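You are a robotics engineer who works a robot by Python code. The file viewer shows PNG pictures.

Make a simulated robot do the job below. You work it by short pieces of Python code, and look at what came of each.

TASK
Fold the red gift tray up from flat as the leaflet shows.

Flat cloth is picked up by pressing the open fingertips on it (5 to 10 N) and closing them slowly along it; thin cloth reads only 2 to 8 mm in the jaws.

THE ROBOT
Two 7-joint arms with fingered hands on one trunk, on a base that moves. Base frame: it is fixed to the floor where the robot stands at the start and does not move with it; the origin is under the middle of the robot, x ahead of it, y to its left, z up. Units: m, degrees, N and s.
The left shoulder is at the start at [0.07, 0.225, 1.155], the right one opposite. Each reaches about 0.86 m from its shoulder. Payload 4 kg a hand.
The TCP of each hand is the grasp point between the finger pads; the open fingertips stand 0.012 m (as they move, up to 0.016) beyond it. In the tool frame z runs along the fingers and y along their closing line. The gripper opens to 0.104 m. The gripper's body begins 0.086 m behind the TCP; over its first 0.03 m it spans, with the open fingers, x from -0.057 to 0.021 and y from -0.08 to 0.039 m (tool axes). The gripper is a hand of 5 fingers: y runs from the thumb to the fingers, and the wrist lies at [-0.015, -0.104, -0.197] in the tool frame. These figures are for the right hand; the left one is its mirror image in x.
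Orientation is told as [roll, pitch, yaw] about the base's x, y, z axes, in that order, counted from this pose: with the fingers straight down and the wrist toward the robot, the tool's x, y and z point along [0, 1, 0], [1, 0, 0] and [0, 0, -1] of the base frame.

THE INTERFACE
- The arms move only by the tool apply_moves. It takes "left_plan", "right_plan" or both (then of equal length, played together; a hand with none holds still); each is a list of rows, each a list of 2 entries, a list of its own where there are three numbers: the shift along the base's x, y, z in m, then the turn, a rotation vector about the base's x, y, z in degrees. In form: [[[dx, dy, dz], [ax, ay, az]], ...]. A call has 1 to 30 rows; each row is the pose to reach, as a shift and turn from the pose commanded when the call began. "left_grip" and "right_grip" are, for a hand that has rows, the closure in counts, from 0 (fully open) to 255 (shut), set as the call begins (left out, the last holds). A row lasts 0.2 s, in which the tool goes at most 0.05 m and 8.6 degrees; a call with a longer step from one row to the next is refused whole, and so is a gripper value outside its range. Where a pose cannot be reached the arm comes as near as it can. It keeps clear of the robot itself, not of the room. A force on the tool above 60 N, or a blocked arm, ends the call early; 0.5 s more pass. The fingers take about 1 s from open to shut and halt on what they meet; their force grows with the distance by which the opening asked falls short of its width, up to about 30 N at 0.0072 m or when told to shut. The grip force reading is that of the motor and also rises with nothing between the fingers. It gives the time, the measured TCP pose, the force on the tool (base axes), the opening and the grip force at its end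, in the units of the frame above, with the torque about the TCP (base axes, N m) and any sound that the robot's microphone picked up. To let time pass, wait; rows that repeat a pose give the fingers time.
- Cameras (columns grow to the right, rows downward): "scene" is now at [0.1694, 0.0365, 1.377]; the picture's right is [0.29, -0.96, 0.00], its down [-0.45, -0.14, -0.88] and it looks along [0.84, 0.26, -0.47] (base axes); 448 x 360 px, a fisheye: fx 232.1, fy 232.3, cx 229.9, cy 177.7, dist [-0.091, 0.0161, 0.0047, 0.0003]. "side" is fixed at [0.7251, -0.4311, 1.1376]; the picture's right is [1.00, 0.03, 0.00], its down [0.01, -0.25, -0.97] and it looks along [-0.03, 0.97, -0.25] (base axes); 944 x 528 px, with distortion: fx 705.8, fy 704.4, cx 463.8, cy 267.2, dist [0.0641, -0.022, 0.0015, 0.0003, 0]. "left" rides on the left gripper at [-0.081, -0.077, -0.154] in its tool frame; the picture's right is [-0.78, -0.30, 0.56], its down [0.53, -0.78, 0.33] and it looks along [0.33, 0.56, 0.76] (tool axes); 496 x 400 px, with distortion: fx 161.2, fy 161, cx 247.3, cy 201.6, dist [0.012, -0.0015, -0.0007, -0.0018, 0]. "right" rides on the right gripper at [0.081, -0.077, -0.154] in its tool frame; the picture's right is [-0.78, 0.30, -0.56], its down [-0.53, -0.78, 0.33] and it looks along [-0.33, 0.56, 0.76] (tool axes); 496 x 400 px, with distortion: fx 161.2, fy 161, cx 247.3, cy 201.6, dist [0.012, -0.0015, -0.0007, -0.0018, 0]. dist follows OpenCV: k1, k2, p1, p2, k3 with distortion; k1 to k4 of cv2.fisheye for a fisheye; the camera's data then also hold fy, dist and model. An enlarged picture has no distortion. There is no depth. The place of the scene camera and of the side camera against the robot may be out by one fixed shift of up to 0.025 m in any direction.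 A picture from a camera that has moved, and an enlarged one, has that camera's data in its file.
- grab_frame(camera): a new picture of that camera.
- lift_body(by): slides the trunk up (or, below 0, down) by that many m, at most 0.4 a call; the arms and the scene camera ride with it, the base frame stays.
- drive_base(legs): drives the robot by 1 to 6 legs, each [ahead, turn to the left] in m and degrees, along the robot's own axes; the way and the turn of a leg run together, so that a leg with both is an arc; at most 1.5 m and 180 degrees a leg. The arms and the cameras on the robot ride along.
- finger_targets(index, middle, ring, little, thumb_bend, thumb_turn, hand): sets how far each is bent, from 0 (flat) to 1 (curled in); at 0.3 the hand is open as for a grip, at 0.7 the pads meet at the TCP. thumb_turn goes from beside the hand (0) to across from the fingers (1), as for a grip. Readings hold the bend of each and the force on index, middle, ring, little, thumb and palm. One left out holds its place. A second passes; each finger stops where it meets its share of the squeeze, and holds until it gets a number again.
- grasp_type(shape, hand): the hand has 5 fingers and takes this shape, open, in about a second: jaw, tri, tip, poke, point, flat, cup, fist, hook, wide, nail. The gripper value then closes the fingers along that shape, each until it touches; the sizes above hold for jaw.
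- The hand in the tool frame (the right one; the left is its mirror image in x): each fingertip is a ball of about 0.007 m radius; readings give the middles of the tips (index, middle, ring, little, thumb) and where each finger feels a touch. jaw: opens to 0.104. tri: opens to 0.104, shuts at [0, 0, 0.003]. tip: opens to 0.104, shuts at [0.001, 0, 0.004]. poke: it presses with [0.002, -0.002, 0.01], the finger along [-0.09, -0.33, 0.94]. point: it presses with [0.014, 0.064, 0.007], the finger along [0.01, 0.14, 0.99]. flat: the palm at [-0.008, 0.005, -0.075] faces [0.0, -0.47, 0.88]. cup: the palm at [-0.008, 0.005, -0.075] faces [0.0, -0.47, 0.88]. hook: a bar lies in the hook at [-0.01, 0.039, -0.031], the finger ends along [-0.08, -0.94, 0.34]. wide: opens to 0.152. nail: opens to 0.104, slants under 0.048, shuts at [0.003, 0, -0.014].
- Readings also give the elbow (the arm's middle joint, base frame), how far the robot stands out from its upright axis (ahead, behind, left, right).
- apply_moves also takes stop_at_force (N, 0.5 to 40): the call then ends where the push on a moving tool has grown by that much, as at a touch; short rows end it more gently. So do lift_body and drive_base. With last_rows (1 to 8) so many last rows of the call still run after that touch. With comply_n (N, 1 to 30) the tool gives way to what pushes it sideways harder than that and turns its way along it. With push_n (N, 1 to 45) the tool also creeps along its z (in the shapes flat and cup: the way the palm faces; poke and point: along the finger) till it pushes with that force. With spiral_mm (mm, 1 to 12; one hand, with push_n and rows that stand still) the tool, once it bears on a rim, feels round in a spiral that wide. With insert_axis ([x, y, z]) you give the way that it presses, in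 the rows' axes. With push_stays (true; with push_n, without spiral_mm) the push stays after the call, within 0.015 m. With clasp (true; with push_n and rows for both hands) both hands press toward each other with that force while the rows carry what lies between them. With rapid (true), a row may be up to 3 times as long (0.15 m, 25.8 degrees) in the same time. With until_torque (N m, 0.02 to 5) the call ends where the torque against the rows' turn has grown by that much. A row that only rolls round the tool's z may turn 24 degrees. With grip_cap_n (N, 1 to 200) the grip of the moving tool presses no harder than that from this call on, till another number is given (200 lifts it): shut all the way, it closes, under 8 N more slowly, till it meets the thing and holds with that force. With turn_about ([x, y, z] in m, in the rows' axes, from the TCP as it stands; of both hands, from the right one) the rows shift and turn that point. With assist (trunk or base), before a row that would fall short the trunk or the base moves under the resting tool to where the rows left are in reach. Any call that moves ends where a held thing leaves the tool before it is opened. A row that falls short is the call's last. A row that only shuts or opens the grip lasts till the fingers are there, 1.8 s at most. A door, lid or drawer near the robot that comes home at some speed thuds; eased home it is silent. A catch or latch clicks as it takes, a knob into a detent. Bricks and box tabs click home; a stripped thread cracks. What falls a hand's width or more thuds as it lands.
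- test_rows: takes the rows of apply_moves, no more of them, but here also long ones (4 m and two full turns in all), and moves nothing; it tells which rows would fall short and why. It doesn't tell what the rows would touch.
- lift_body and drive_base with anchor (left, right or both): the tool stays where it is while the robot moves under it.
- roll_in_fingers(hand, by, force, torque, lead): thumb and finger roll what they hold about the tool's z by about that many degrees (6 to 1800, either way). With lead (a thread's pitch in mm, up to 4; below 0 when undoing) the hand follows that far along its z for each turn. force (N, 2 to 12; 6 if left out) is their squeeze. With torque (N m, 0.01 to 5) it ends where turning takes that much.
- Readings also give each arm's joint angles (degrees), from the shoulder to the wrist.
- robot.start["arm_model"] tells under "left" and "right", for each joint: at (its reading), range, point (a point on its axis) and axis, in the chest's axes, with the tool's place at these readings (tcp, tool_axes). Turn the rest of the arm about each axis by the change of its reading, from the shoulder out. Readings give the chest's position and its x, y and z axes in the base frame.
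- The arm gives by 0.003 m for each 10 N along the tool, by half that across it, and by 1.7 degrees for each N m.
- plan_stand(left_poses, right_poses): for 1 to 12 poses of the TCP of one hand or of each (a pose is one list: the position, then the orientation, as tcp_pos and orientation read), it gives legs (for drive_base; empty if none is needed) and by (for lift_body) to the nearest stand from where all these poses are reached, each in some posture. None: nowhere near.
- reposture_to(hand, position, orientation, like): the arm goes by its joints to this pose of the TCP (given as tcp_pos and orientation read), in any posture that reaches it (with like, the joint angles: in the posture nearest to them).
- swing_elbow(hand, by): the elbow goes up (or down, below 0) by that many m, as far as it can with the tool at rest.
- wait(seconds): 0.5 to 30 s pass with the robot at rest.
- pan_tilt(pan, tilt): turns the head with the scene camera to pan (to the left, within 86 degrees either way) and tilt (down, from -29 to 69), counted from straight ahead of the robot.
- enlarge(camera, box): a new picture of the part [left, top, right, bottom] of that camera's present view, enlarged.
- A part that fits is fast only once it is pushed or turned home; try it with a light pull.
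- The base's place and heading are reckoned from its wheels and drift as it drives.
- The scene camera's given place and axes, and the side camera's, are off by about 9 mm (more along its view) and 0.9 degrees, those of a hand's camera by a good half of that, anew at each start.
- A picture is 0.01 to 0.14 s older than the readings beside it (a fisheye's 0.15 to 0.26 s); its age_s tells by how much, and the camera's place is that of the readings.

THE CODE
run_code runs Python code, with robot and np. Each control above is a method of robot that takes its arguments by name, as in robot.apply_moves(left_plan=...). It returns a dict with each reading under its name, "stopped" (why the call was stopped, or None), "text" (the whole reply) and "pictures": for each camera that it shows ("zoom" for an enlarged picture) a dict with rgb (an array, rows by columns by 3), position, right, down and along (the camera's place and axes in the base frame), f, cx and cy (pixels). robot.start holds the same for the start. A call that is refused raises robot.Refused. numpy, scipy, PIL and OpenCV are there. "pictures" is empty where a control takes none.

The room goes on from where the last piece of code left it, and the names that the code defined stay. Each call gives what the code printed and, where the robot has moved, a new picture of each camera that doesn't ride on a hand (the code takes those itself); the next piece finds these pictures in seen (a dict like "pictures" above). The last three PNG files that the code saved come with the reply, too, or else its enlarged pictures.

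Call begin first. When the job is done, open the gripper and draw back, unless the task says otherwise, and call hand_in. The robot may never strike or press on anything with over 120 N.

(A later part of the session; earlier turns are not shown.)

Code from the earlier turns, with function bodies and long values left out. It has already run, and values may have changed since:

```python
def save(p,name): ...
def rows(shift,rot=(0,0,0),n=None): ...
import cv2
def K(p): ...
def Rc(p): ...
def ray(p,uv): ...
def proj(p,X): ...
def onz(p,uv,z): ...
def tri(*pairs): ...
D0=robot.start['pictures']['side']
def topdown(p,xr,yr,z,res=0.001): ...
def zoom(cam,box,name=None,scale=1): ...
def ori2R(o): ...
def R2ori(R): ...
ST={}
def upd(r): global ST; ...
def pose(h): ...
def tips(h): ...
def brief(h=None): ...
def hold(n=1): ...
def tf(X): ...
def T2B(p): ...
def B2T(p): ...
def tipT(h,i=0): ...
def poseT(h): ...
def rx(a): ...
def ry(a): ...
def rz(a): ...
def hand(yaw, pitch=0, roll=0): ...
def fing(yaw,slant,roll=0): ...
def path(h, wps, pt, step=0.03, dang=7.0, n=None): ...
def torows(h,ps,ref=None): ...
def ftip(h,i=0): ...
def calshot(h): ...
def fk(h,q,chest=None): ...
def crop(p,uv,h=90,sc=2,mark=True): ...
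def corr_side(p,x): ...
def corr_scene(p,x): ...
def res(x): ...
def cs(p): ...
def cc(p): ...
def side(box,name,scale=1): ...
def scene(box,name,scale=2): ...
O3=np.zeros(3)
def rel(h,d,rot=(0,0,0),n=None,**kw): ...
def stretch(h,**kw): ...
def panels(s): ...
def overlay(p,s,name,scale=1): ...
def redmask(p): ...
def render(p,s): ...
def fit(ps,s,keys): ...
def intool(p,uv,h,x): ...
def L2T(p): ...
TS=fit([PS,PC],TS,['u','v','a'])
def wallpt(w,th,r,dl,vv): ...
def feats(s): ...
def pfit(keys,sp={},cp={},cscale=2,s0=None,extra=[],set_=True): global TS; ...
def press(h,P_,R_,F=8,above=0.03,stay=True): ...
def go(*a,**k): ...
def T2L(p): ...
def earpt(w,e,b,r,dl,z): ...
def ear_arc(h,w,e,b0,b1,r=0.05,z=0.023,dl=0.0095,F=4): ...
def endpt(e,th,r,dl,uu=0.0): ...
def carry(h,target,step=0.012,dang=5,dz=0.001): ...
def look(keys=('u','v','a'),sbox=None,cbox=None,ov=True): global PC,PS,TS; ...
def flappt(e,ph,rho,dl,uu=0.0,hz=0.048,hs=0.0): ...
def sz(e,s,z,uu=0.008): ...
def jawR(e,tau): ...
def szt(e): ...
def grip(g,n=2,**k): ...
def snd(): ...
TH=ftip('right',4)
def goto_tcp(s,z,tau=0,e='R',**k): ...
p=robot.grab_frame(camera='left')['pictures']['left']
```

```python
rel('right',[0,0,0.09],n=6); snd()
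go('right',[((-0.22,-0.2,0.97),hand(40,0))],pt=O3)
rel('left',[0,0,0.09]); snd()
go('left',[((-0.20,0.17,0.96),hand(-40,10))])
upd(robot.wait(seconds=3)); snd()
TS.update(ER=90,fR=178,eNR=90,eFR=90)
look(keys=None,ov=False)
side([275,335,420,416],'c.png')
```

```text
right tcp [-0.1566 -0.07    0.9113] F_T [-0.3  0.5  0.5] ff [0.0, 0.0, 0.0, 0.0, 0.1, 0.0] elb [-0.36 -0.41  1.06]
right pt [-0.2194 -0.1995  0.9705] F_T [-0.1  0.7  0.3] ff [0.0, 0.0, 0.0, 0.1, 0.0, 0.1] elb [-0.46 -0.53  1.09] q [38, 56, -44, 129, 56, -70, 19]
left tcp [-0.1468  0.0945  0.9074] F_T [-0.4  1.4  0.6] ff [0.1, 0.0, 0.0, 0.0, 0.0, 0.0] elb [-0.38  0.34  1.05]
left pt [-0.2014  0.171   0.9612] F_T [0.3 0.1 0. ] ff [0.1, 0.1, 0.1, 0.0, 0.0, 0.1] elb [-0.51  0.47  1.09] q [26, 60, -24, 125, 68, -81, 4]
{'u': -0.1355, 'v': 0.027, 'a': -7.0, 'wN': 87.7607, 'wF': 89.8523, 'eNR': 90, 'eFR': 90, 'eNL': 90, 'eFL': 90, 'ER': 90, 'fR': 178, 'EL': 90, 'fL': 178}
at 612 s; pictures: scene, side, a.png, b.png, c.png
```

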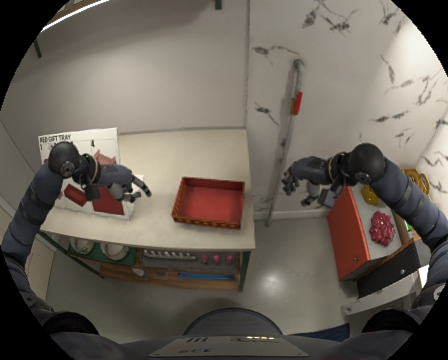

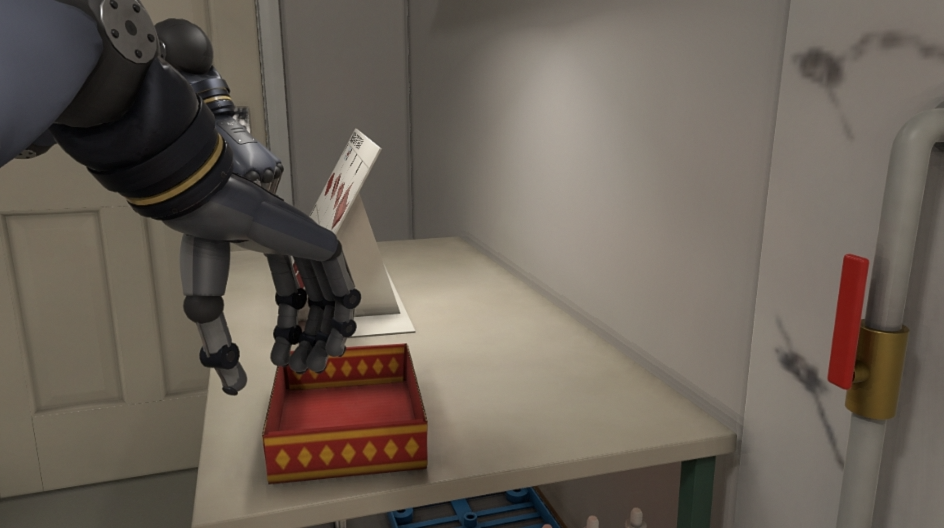

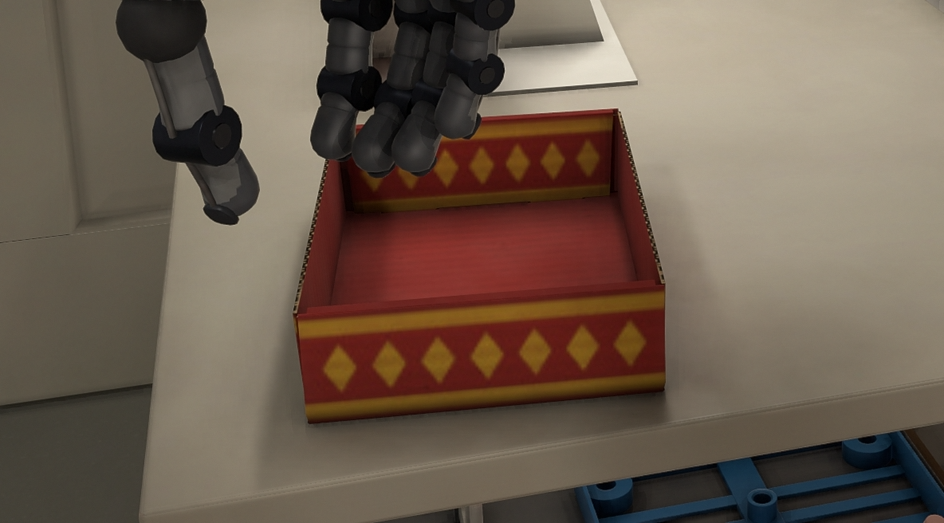

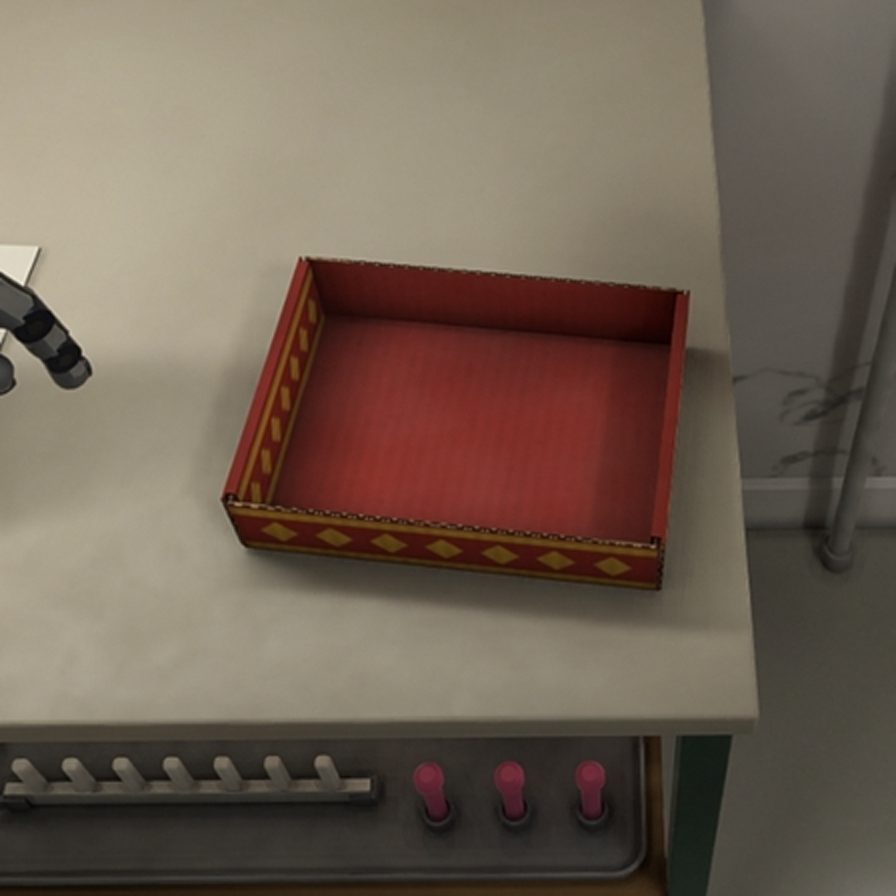

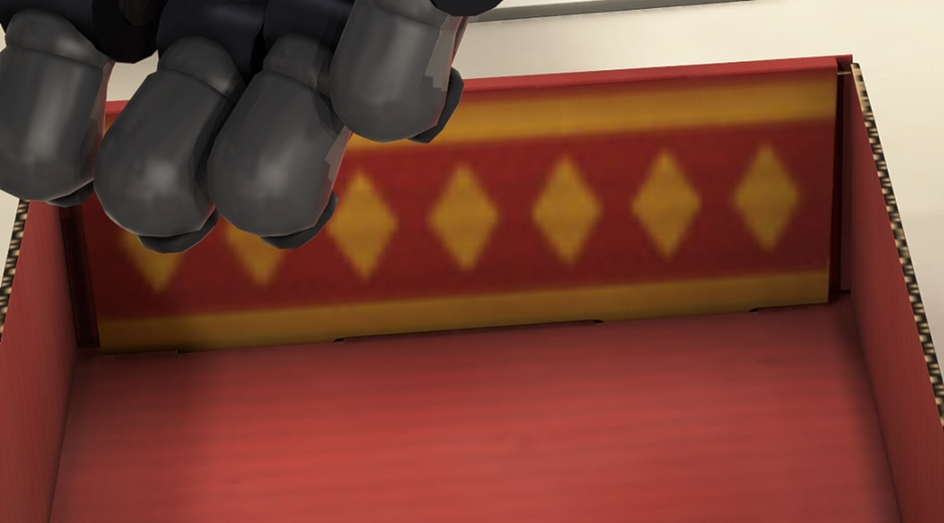

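```python
pfit(['u','v','a','wN','wF'],sp={'wNR':(295,314),'wFR':(663,283),'wFL':(620,111)},cp={'wFL':(306,259),'wFR':(683,291),'wNL':(229,503),'wNR':(659,546),'bNR':(657,588),'bNL':(247,547),'bFL':(316,312)})
def rimpress(h,e,R_,uu=0.0,F=4):
    sv=1 if e=='L' else -1
    go(h,[(L2T([uu,sv*0.0965,0.10]),R_),(L2T([uu,sv*0.0965,0.066]),R_)],quiet=True)
    for k in range(2):
        go(h,[(L2T([uu,sv*0.0965,0.05]),R_)],step=0.001,stop_at_force=2,quiet=True,check=False)
        rel(h,[0,0,0],n=6,push_n=F); print('pressed',T2L(tipT(h)))
        go(h,[(L2T([uu,sv*0.0965,0.066]),R_)],step=0.004,quiet=True)
        upd(robot.wait(seconds=1.5)); snd(); print('released')
    go(h,[(L2T([uu,sv*0.0965,0.12]),R_)],quiet=True)
rimpress('left','L',hand(-60,0))
go('left',[((-0.20,0.17,0.96),hand(-40,10))])
look(keys=None,ov=False)
side([275,335,420,416],'c.png')
```

```text
{'u': -0.1365, 'v': 0.0275, 'a': -7.1468, 'wN': 88.8425, 'wF': 89.5229, 'eNR': 90, 'eFR': 90, 'eNL': 90, 'eFL': 90, 'ER': 90, 'fR': 178, 'EL': 90, 'fL': 178} res mm [ 0.5  0.9  0.8  1.1 -0.6  1.  -0.3  0.3 -0.4 -0.2 -0.2  0.3 -1.4 -0.1
  0.   0.4  0.2  0.2  1.1 -0.3]
STOPPED stopped in row 15 (left hand): the force on the tool changed by as much as was asked; the commanded pose now lies on the row's line, as far along as the tool got
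left tcp [-0.1443  0.1852  0.8528] F_T [-0.2  0.8  3.6] ff [2.9, 0.1, 0.1, 0.0, 0.1, 0.0] elb [-0.47  0.41  1.03]
pressed [-0.0007  0.0962  0.0515]
released
STOPPED stopped in row 15 (left hand): the force on the tool changed by as much as was asked; the commanded pose now lies on the row's line, as far along as the tool got
left tcp [-0.1436  0.1849  0.8518] F_T [0.1 0.1 3.5] ff [4.0, 0.1, 0.0, 0.0, 0.0, 0.1] elb [-0.47  0.41  1.03]
pressed [-0.0003  0.0959  0.0504]
released
left pt [-0.1988  0.1708  0.9611] F_T [ 0.3 -0.3 -0.7] ff [0.0, 0.0, 0.0, 0.0, 0.0, 0.0] elb [-0.51  0.47  1.09] q [26, 60, -25, 125, 68, -80, 4]
{'u': -0.1365, 'v': 0.0275, 'a': -7.1468, 'wN': 88.8425, 'wF': 89.5229, 'eNR': 90, 'eFR': 90, 'eNL': 90, 'eFL': 90, 'ER': 90, 'fR': 178, 'EL': 90, 'fL': 178}
at 631 s; pictures: scene, side, a.png, b.png, c.png
```

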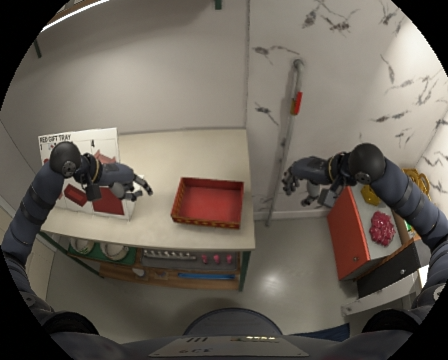

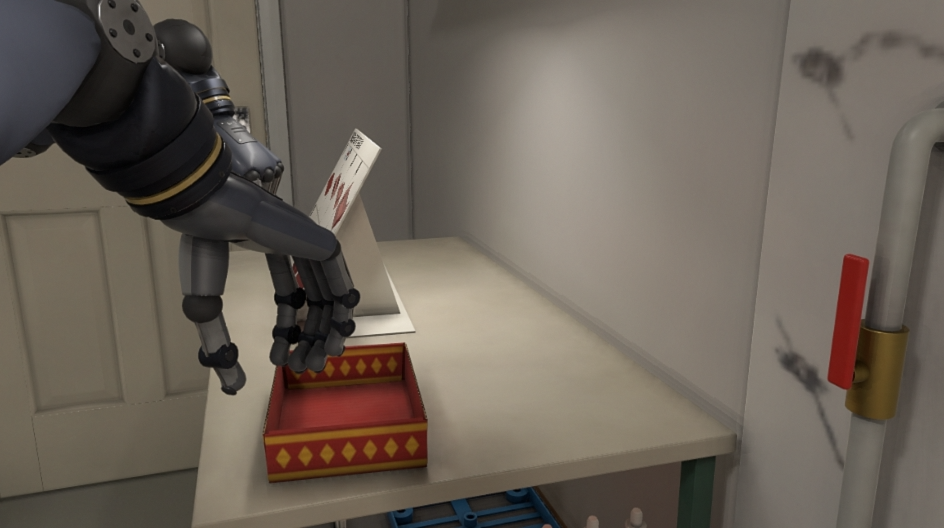

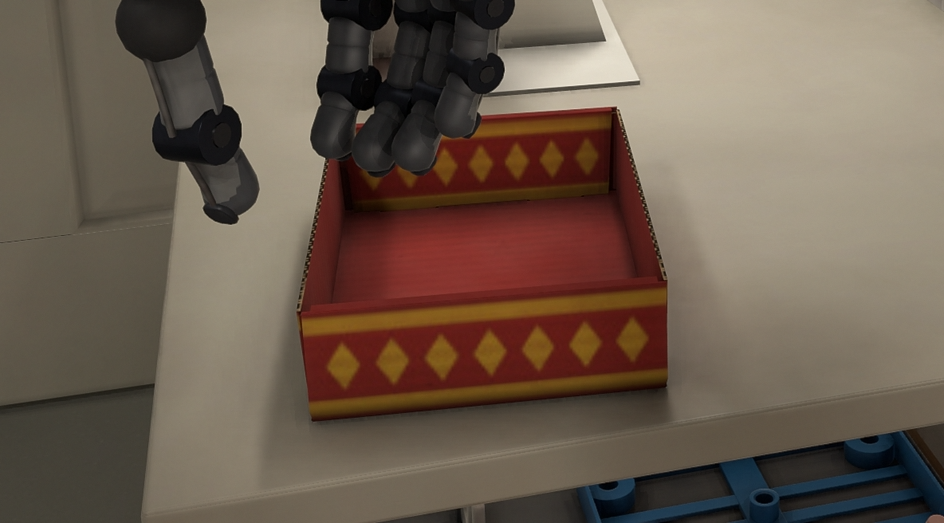

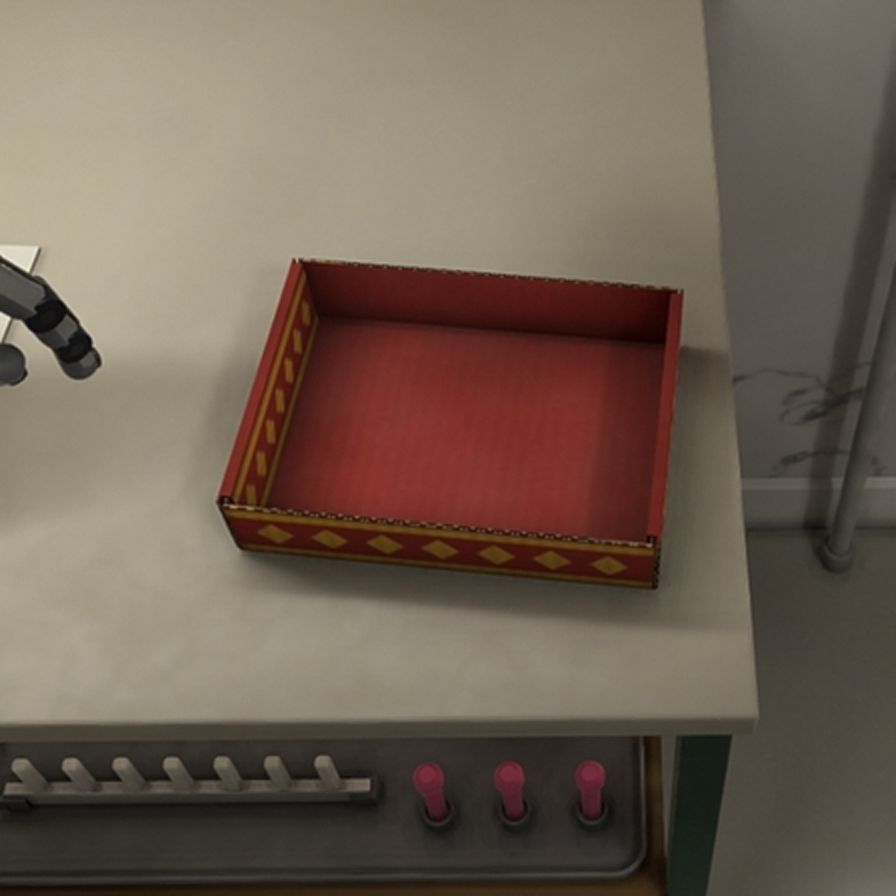

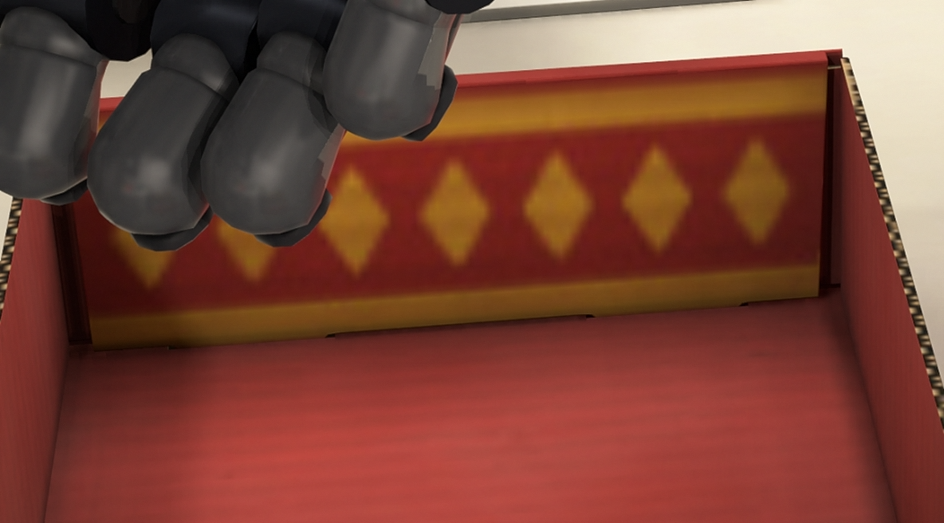

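```python
print(TS)
look(keys=('u','v','a'))
print(TS)
brief()
```

```text
{'u': -0.1365, 'v': 0.0275, 'a': -7.1468, 'wN': 88.8425, 'wF': 89.5229, 'eNR': 90, 'eFR': 90, 'eNL': 90, 'eFL': 90, 'ER': 90, 'fR': 178, 'EL': 90, 'fL': 178}
{'u': -0.1367, 'v': 0.0298, 'a': -7.217, 'wN': 88.8425, 'wF': 89.5229, 'eNR': 90, 'eFR': 90, 'eNL': 90, 'eFL': 90, 'ER': 90, 'fR': 178, 'EL': 90, 'fL': 178}
{'u': -0.1367, 'v': 0.0298, 'a': -7.217, 'wN': 88.8425, 'wF': 89.5229, 'eNR': 90, 'eFR': 90, 'eNL': 90, 'eFL': 90, 'ER': 90, 'fR': 178, 'EL': 90, 'fL': 178}
left [0.4246, 0.3807, 0.9711] [-0.1, 9.7, -21.2] F [0.4, -0.2, -0.7] ff [0.0, 0.0, 0.0, 0.0, 0.0, 0.0] op 0.0001
right [0.5772, -0.0109, 0.9694] [-0.1, -0.1, 58.7] F [-0.5, -0.4, -1.0] ff [0.1, 0.0, 0.0, 0.1, 0.1, 0.1] op 0.0314
at 631 s; pictures: a.png, b.png
```

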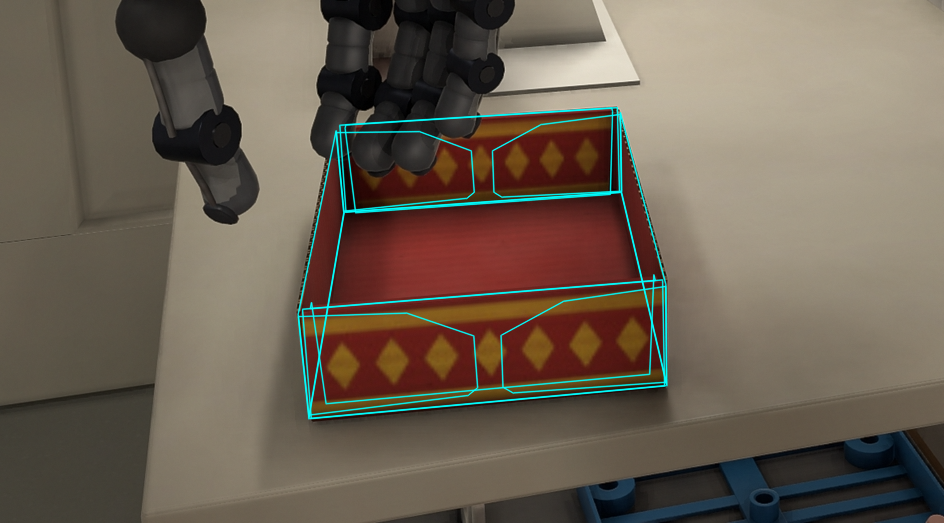

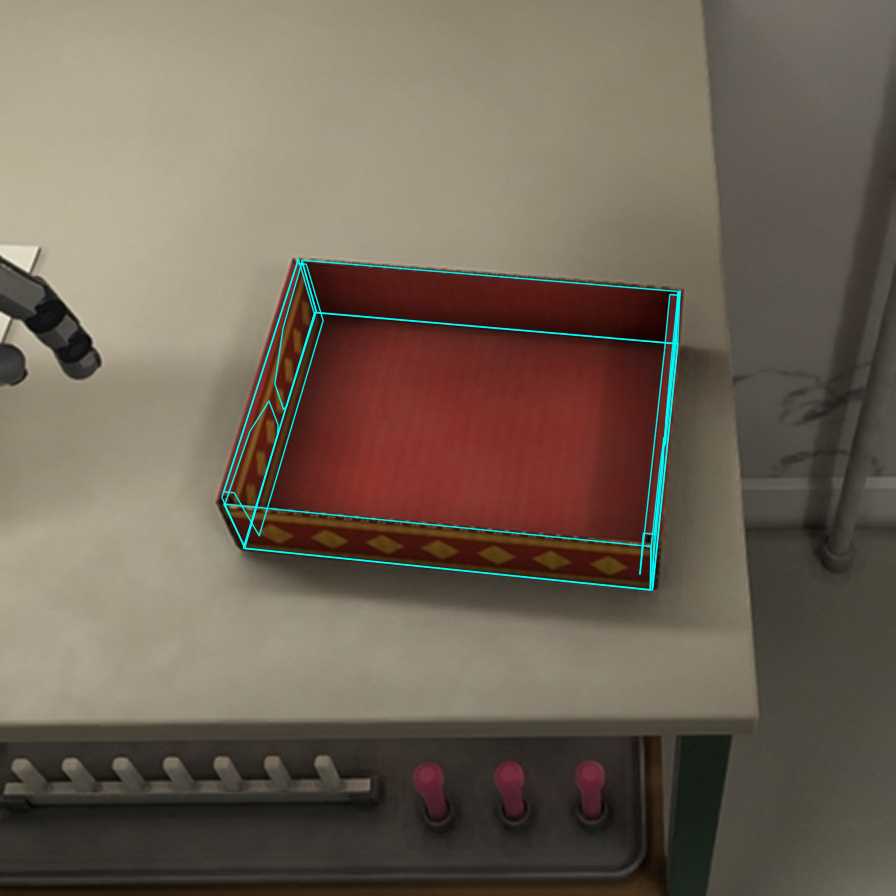

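```python
from PIL import Image
p=robot.grab_frame(camera='left')['pictures']['left']
Image.fromarray(p['rgb']).resize((992,800),Image.LANCZOS).save('a.png')
print(p['position'],p['along'])
print(T2B(L2T([0,-0.0965,0.0])))
```

```text
[0.3475 0.3222 1.1368] [ 0.5125  0.1591 -0.8439]
[0.6002 0.1379 0.8015]
at 631 s; pictures: a.png
```

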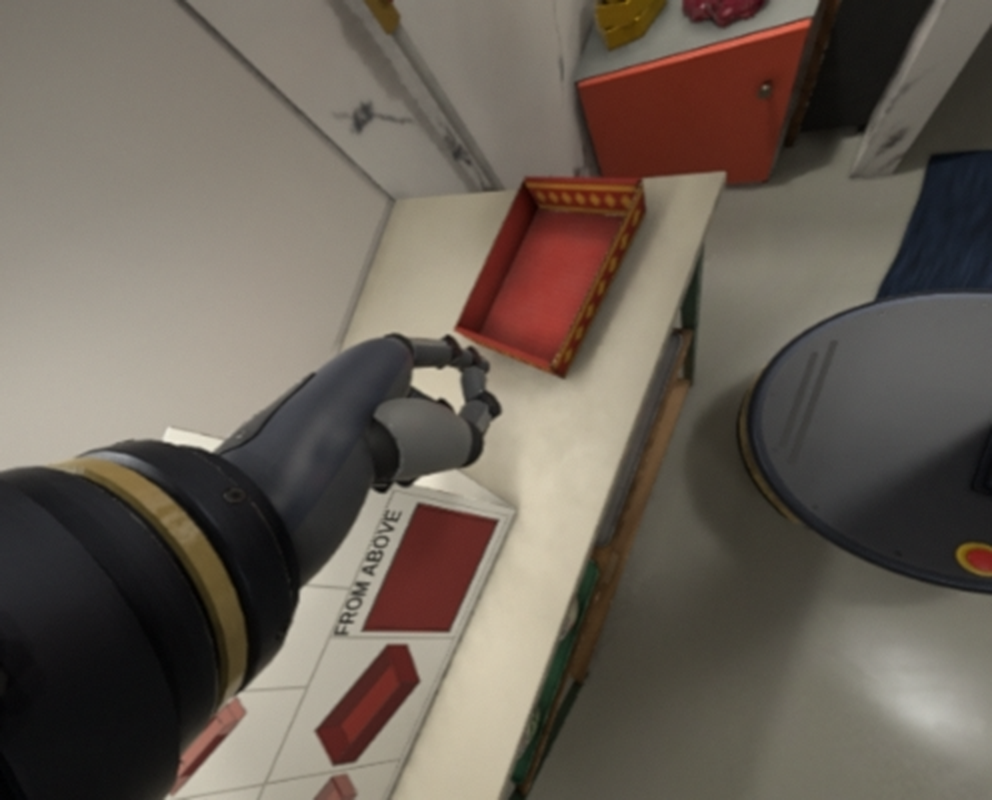

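```python
z=zoom('left',[254,78,334,126],'a.png',2)
print(z['rgb'].shape)
z=zoom('left',[215,75,340,200],'b.png',2)
print(tipT('left'))
```

```text
(394, 496, 3)
[-0.1988  0.1708  0.9611]
at 631 s; pictures: a.png, b.png
```

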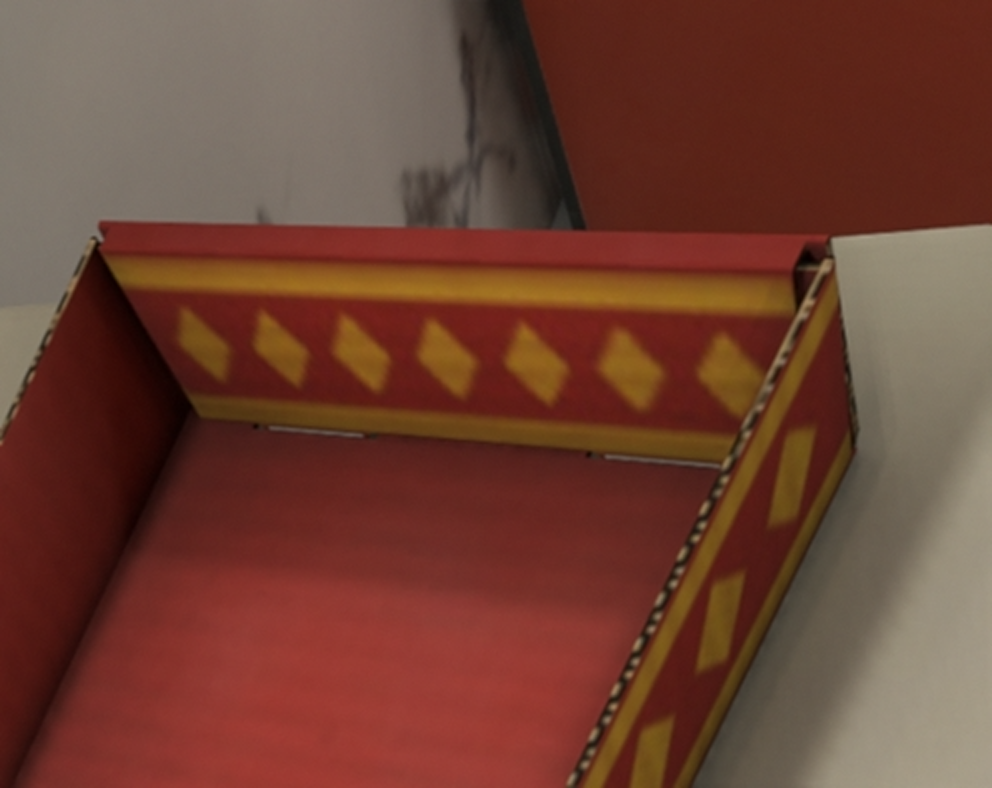

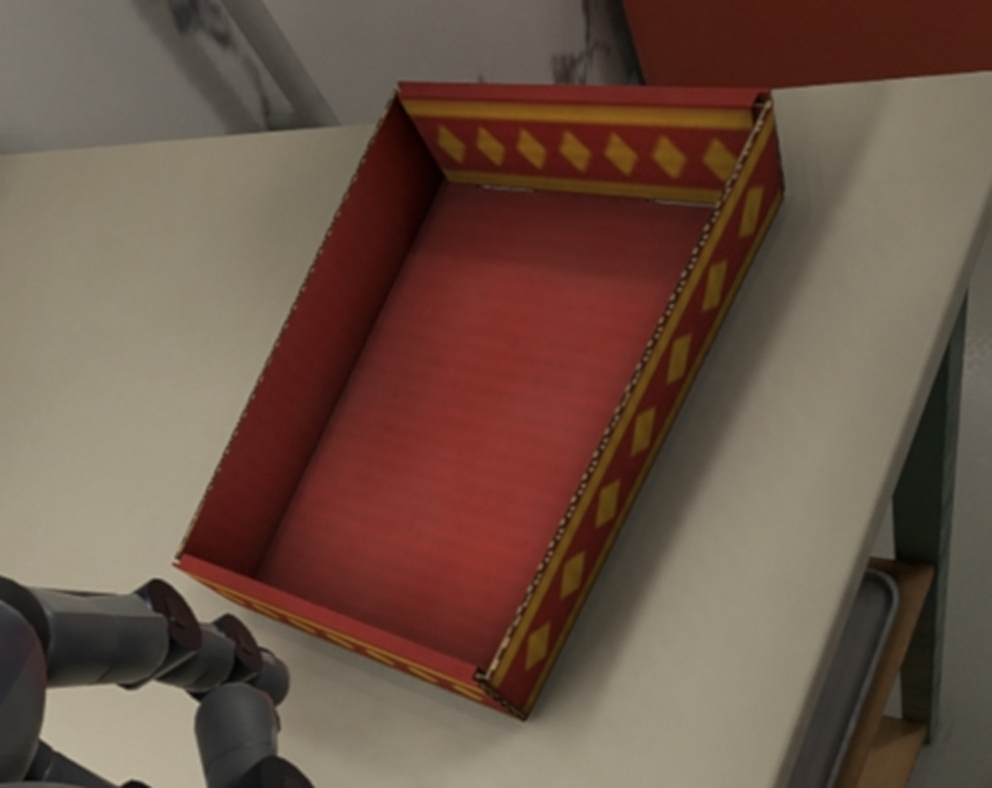

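```python
P0=robot.start['pictures']; print(P0.keys())
im=P0['side']['rgb'].copy()
pc=cs(D0)
for q,col in (([0,0,0.802],(0,255,0)),([TS['u'],TS['v'],0.802],(0,255,255))):
    uv=proj(pc,T2B(q))[0]; cv2.circle(im,(int(uv[0]),int(uv[1])),4,col,-1); print(uv)
save(im,'a.png')
p=robot.grab_frame(camera='side')['pictures']['side']; save(p['rgb'],'b.png')
save(cv2.resize(P0['scene']['rgb'],None,fx=2,fy=2,interpolation=cv2.INTER_CUBIC),'c.png')
print(T2B([0,0,0.8]), ST.get('base_pos'), [k for k in ST.keys()])
```

```text
dict_keys(['scene', 'right', 'left', 'side'])
[479.5864 417.144 ]
[347.5135 422.7772]
[0.72   0.2482 0.8   ] None ['stopped', 'text', 'clock', 'left_tcp_pos', 'left_orientation', 'left_wrist_force', 'left_torque', 'left_opening', 'left_gripper_force', 'left_shape', 'left_bend', 'left_finger forces', 'left_fingertips', 'left_joint angles', 'left_elbow', 'right_tcp_pos', 'right_orientation', 'right_wrist_force', 'right_torque', 'right_opening', 'right_gripper_force', 'right_shape', 'right_bend', 'right_finger forces', 'right_fingertips', 'right_joint angles', 'right_elbow', "left joints allow a turn about the tool's z of", 'trunk travel left (down, up)', 'robot x, y, heading', 'stands out', 'chest position', 'chest axes', 'head pan, tilt', 'pictures']
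at 631 s; pictures: a.png, b.png, c.png
```

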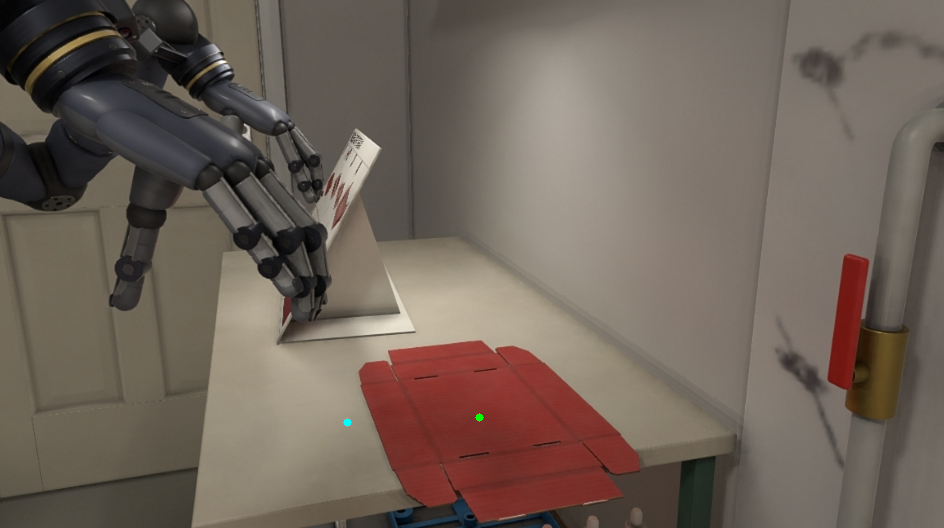

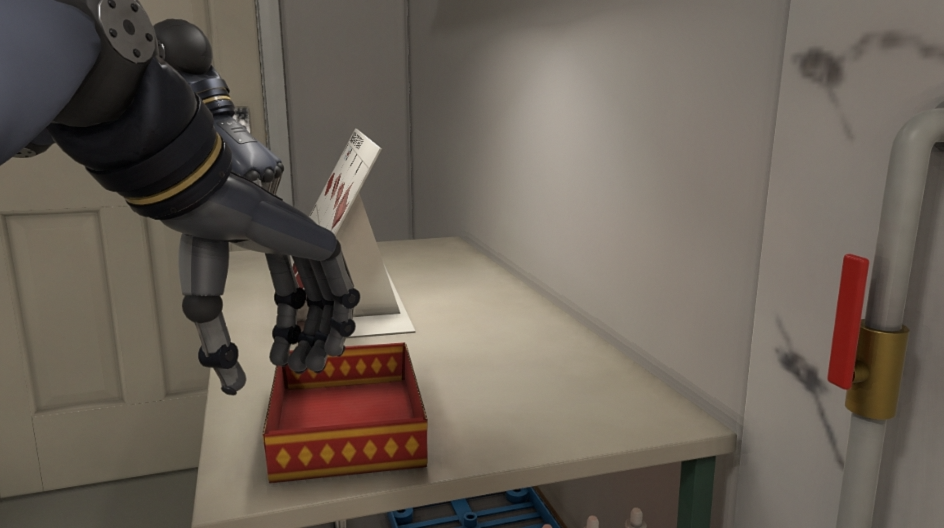

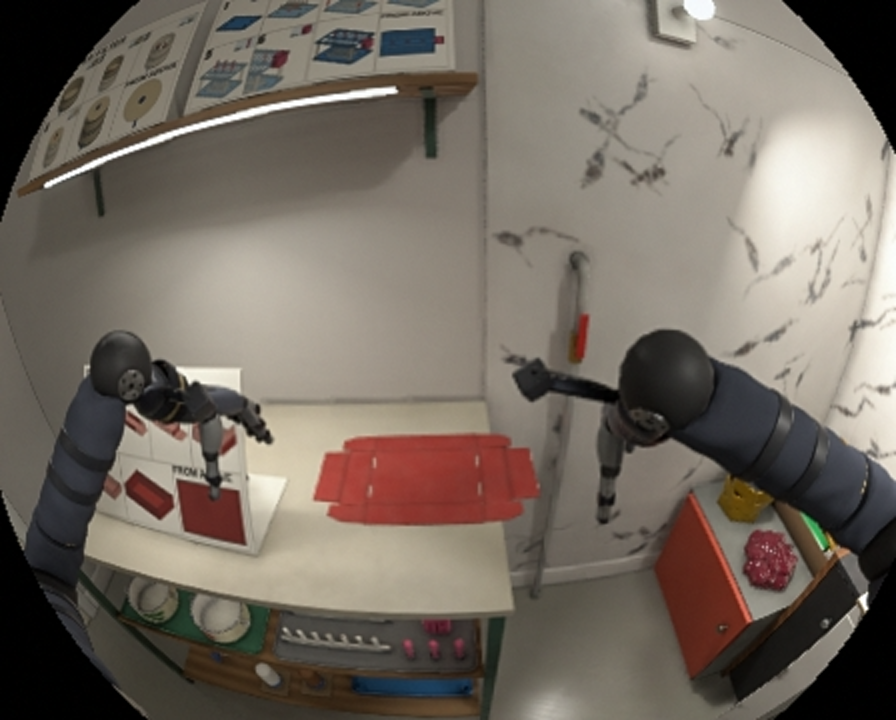

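```python
print(ST['left_fingertips'])
Rr=hand(-30,18)
P=L2T([0.028,-0.008,0.0])
print(P)
go('left',[([P[0],P[1],0.90],Rr),([P[0],P[1],0.81],Rr),([P[0]+0.14,P[1],0.81],Rr)],test=True)
go('left',[([P[0],P[1],0.93],Rr),([P[0],P[1],0.875],Rr)])
p,R=poseT('left')
for t in ST['left_fingertips']: print(np.round(T2L(p+R@np.array(t)),3))
look(keys=None,ov=False)
```

```text
[[-0.0134, 0.0621, -0.0004], [0.0104, -0.0066, -0.0589], [0.0248, -0.0104, -0.0632], [0.0372, -0.0093, -0.067], [-0.0178, 0.0308, -0.0273]]
[-0.1099  0.0183  0.8015]
TEST every row is in reach
left pt [-0.1118  0.0194  0.8756] F_T [-0.2 -1.1 -0.5] ff [0.0, 0.0, 0.0, 0.0, 0.1, 0.0] elb [-0.38  0.32  1.03] q [44, 25, -49, 100, 43, -91, 20]
[ 0.026 -0.007  0.074]
[-0.008  0.033  0.151]
[-0.005  0.047  0.156]
[0.002 0.058 0.16 ]
[ 0.004 -0.003  0.109]
{'u': -0.1367, 'v': 0.0298, 'a': -7.217, 'wN': 88.8425, 'wF': 89.5229, 'eNR': 90, 'eFR': 90, 'eNL': 90, 'eFL': 90, 'ER': 90, 'fR': 178, 'EL': 90, 'fL': 178}
at 634 s; pictures: scene, side, a.png, b.png
```

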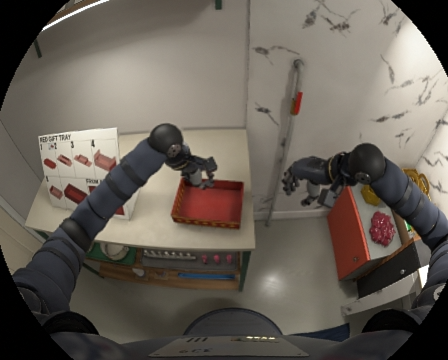

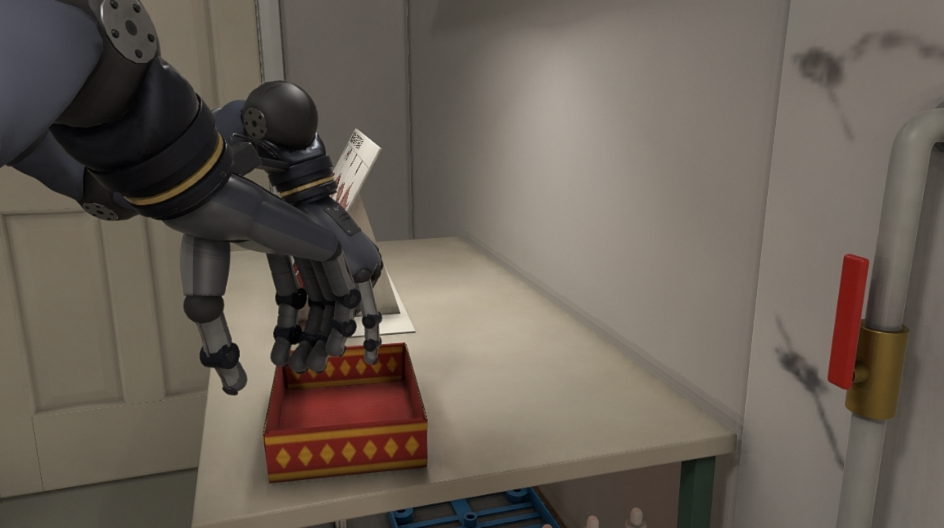

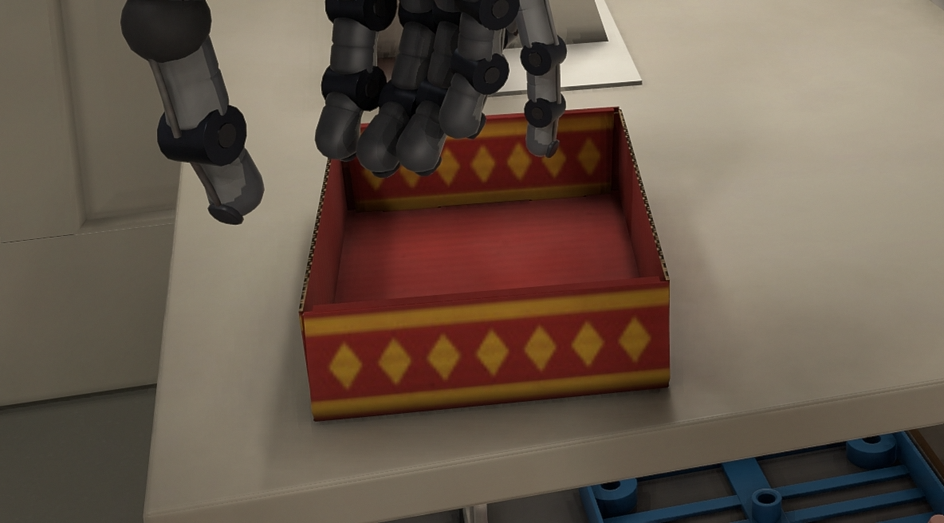

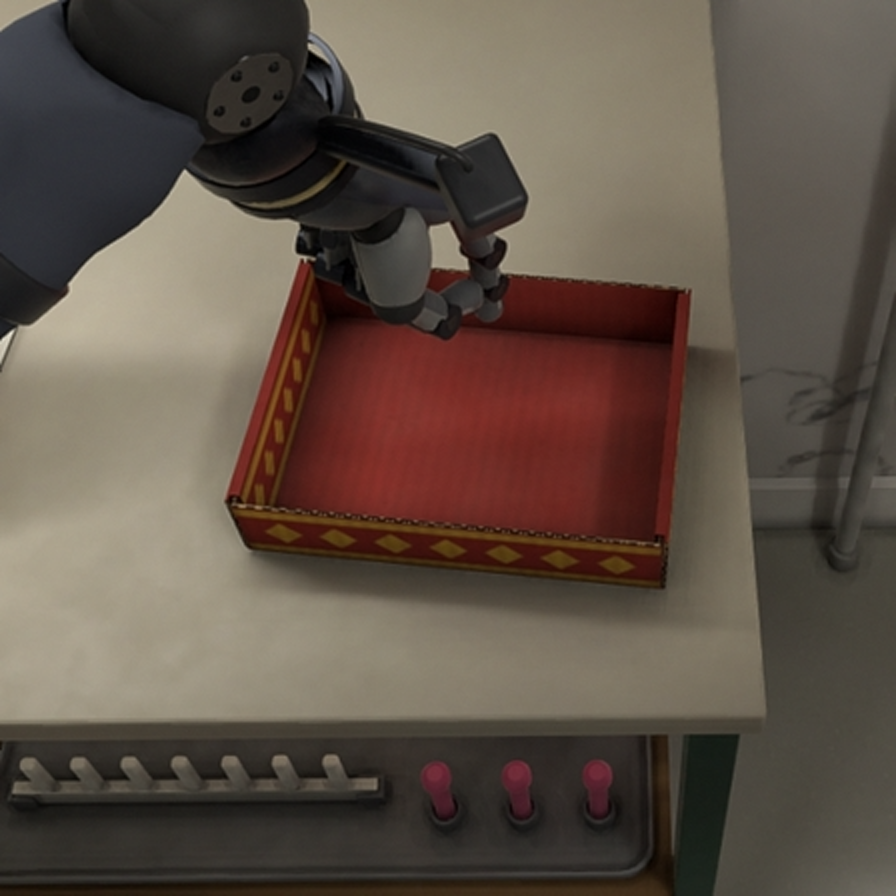

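```python
press('left',P,Rr,F=3,stay=False)
rel('left',[0.025,0,0],n=10,push_n=3)
print(tipT('left'))
TS['u']+=0.02
look(keys=('u','v','a'))
```

```text
STOPPED stopped in row 9 (left hand): the force on the tool changed by as much as was asked; the commanded pose now lies on the row's line, as far along as the tool got
left tcp [-0.1535  0.0589  0.8282] F_T [-1.2 -0.3  4. ] ff [2.9, 0.1, 0.1, 0.0, 0.0, 0.0] elb [-0.39  0.31  1.01]
[-0.1094  0.0169  0.8087] ['left_touch: [[-0.0104, 0.0688, 0.0053], -, -, -, -]'] [-0.0141, 0.0624, 0.0007]
left tcp [-0.128   0.0584  0.8285] F_T [-0.  -0.3  2.4] ff [2.4, 0.0, 0.0, 0.0, 0.0, 0.0] elb [-0.38  0.3   1.01]
[-0.0831  0.0165  0.8109]
{'u': -0.1179, 'v': 0.0298, 'a': -7.8916, 'wN': 88.8425, 'wF': 89.5229, 'eNR': 90, 'eFR': 90, 'eNL': 90, 'eFL': 90, 'ER': 90, 'fR': 178, 'EL': 90, 'fL': 178}
at 641 s; pictures: scene, side, a.png, b.png
```

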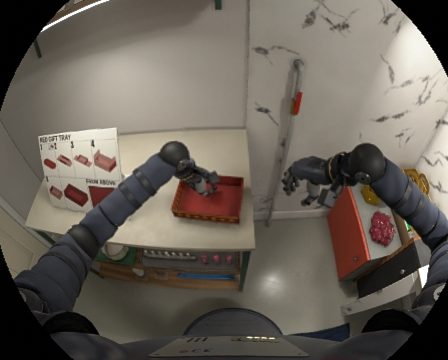

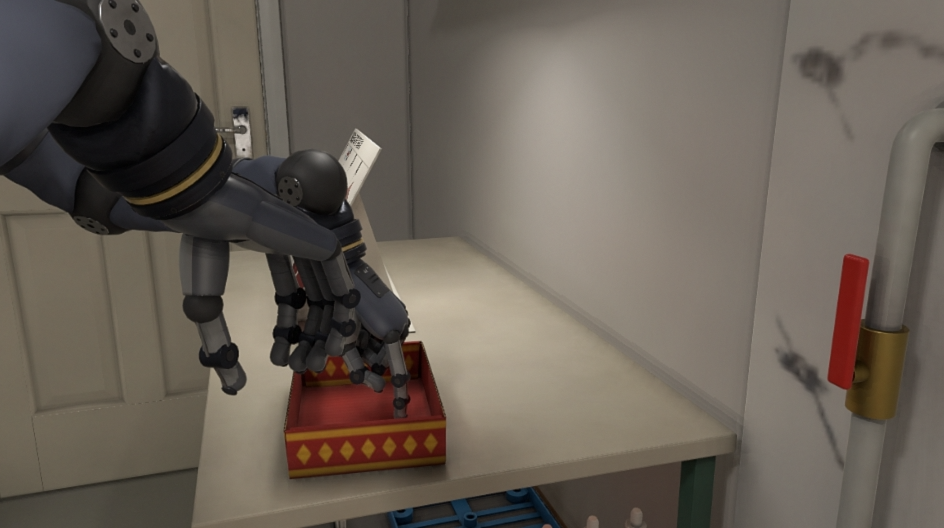

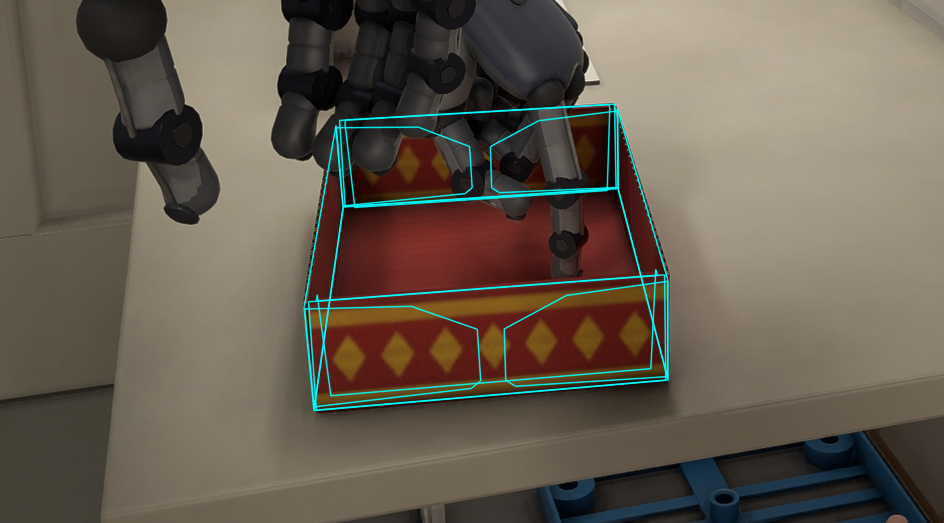

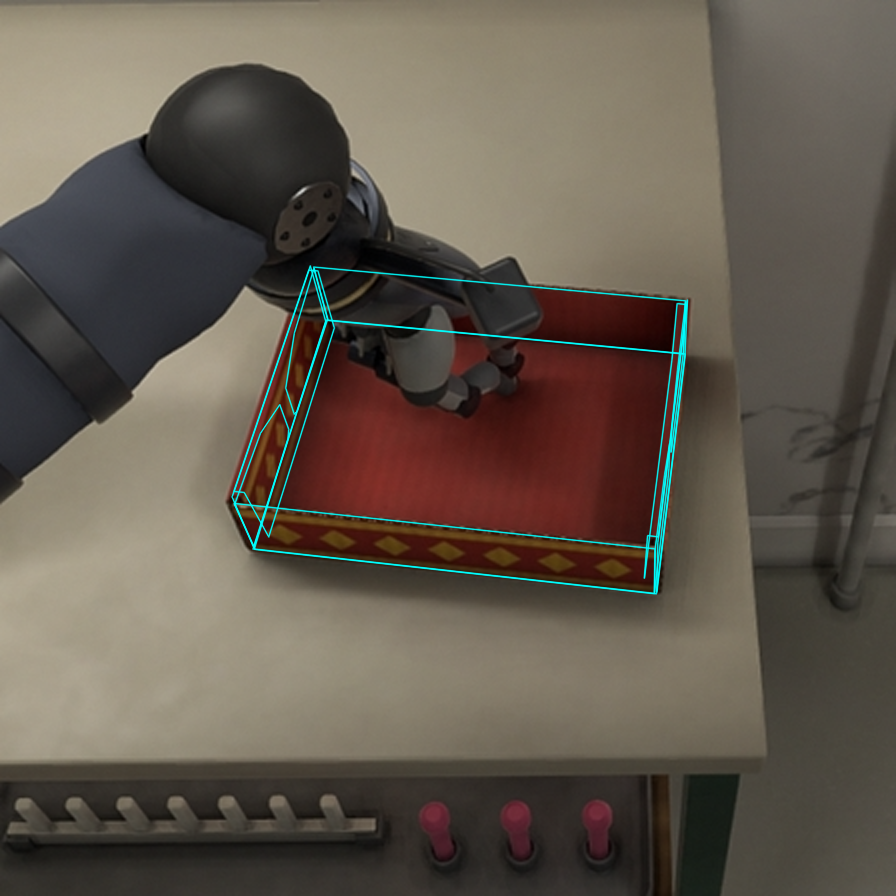

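```python
rel('left',[0.055,-0.003,0],n=18,push_n=3)
print(tipT('left'))
TS['u']+=0.053; TS['v']-=0.003
look(keys=('u','v','a'))
```

```text
left tcp [-0.0732  0.0554  0.8276] F_T [-0.2  0.8  3.7] ff [3.5, 0.0, 0.0, 0.1, 0.0, 0.1] elb [-0.35  0.27  1.03]
[-0.0287  0.0145  0.8075]
{'u': -0.0844, 'v': 0.0309, 'a': -9.0556, 'wN': 88.8425, 'wF': 89.5229, 'eNR': 90, 'eFR': 90, 'eNL': 90, 'eFL': 90, 'ER': 90, 'fR': 178, 'EL': 90, 'fL': 178}
at 645 s; pictures: scene, side, a.png, b.png
```

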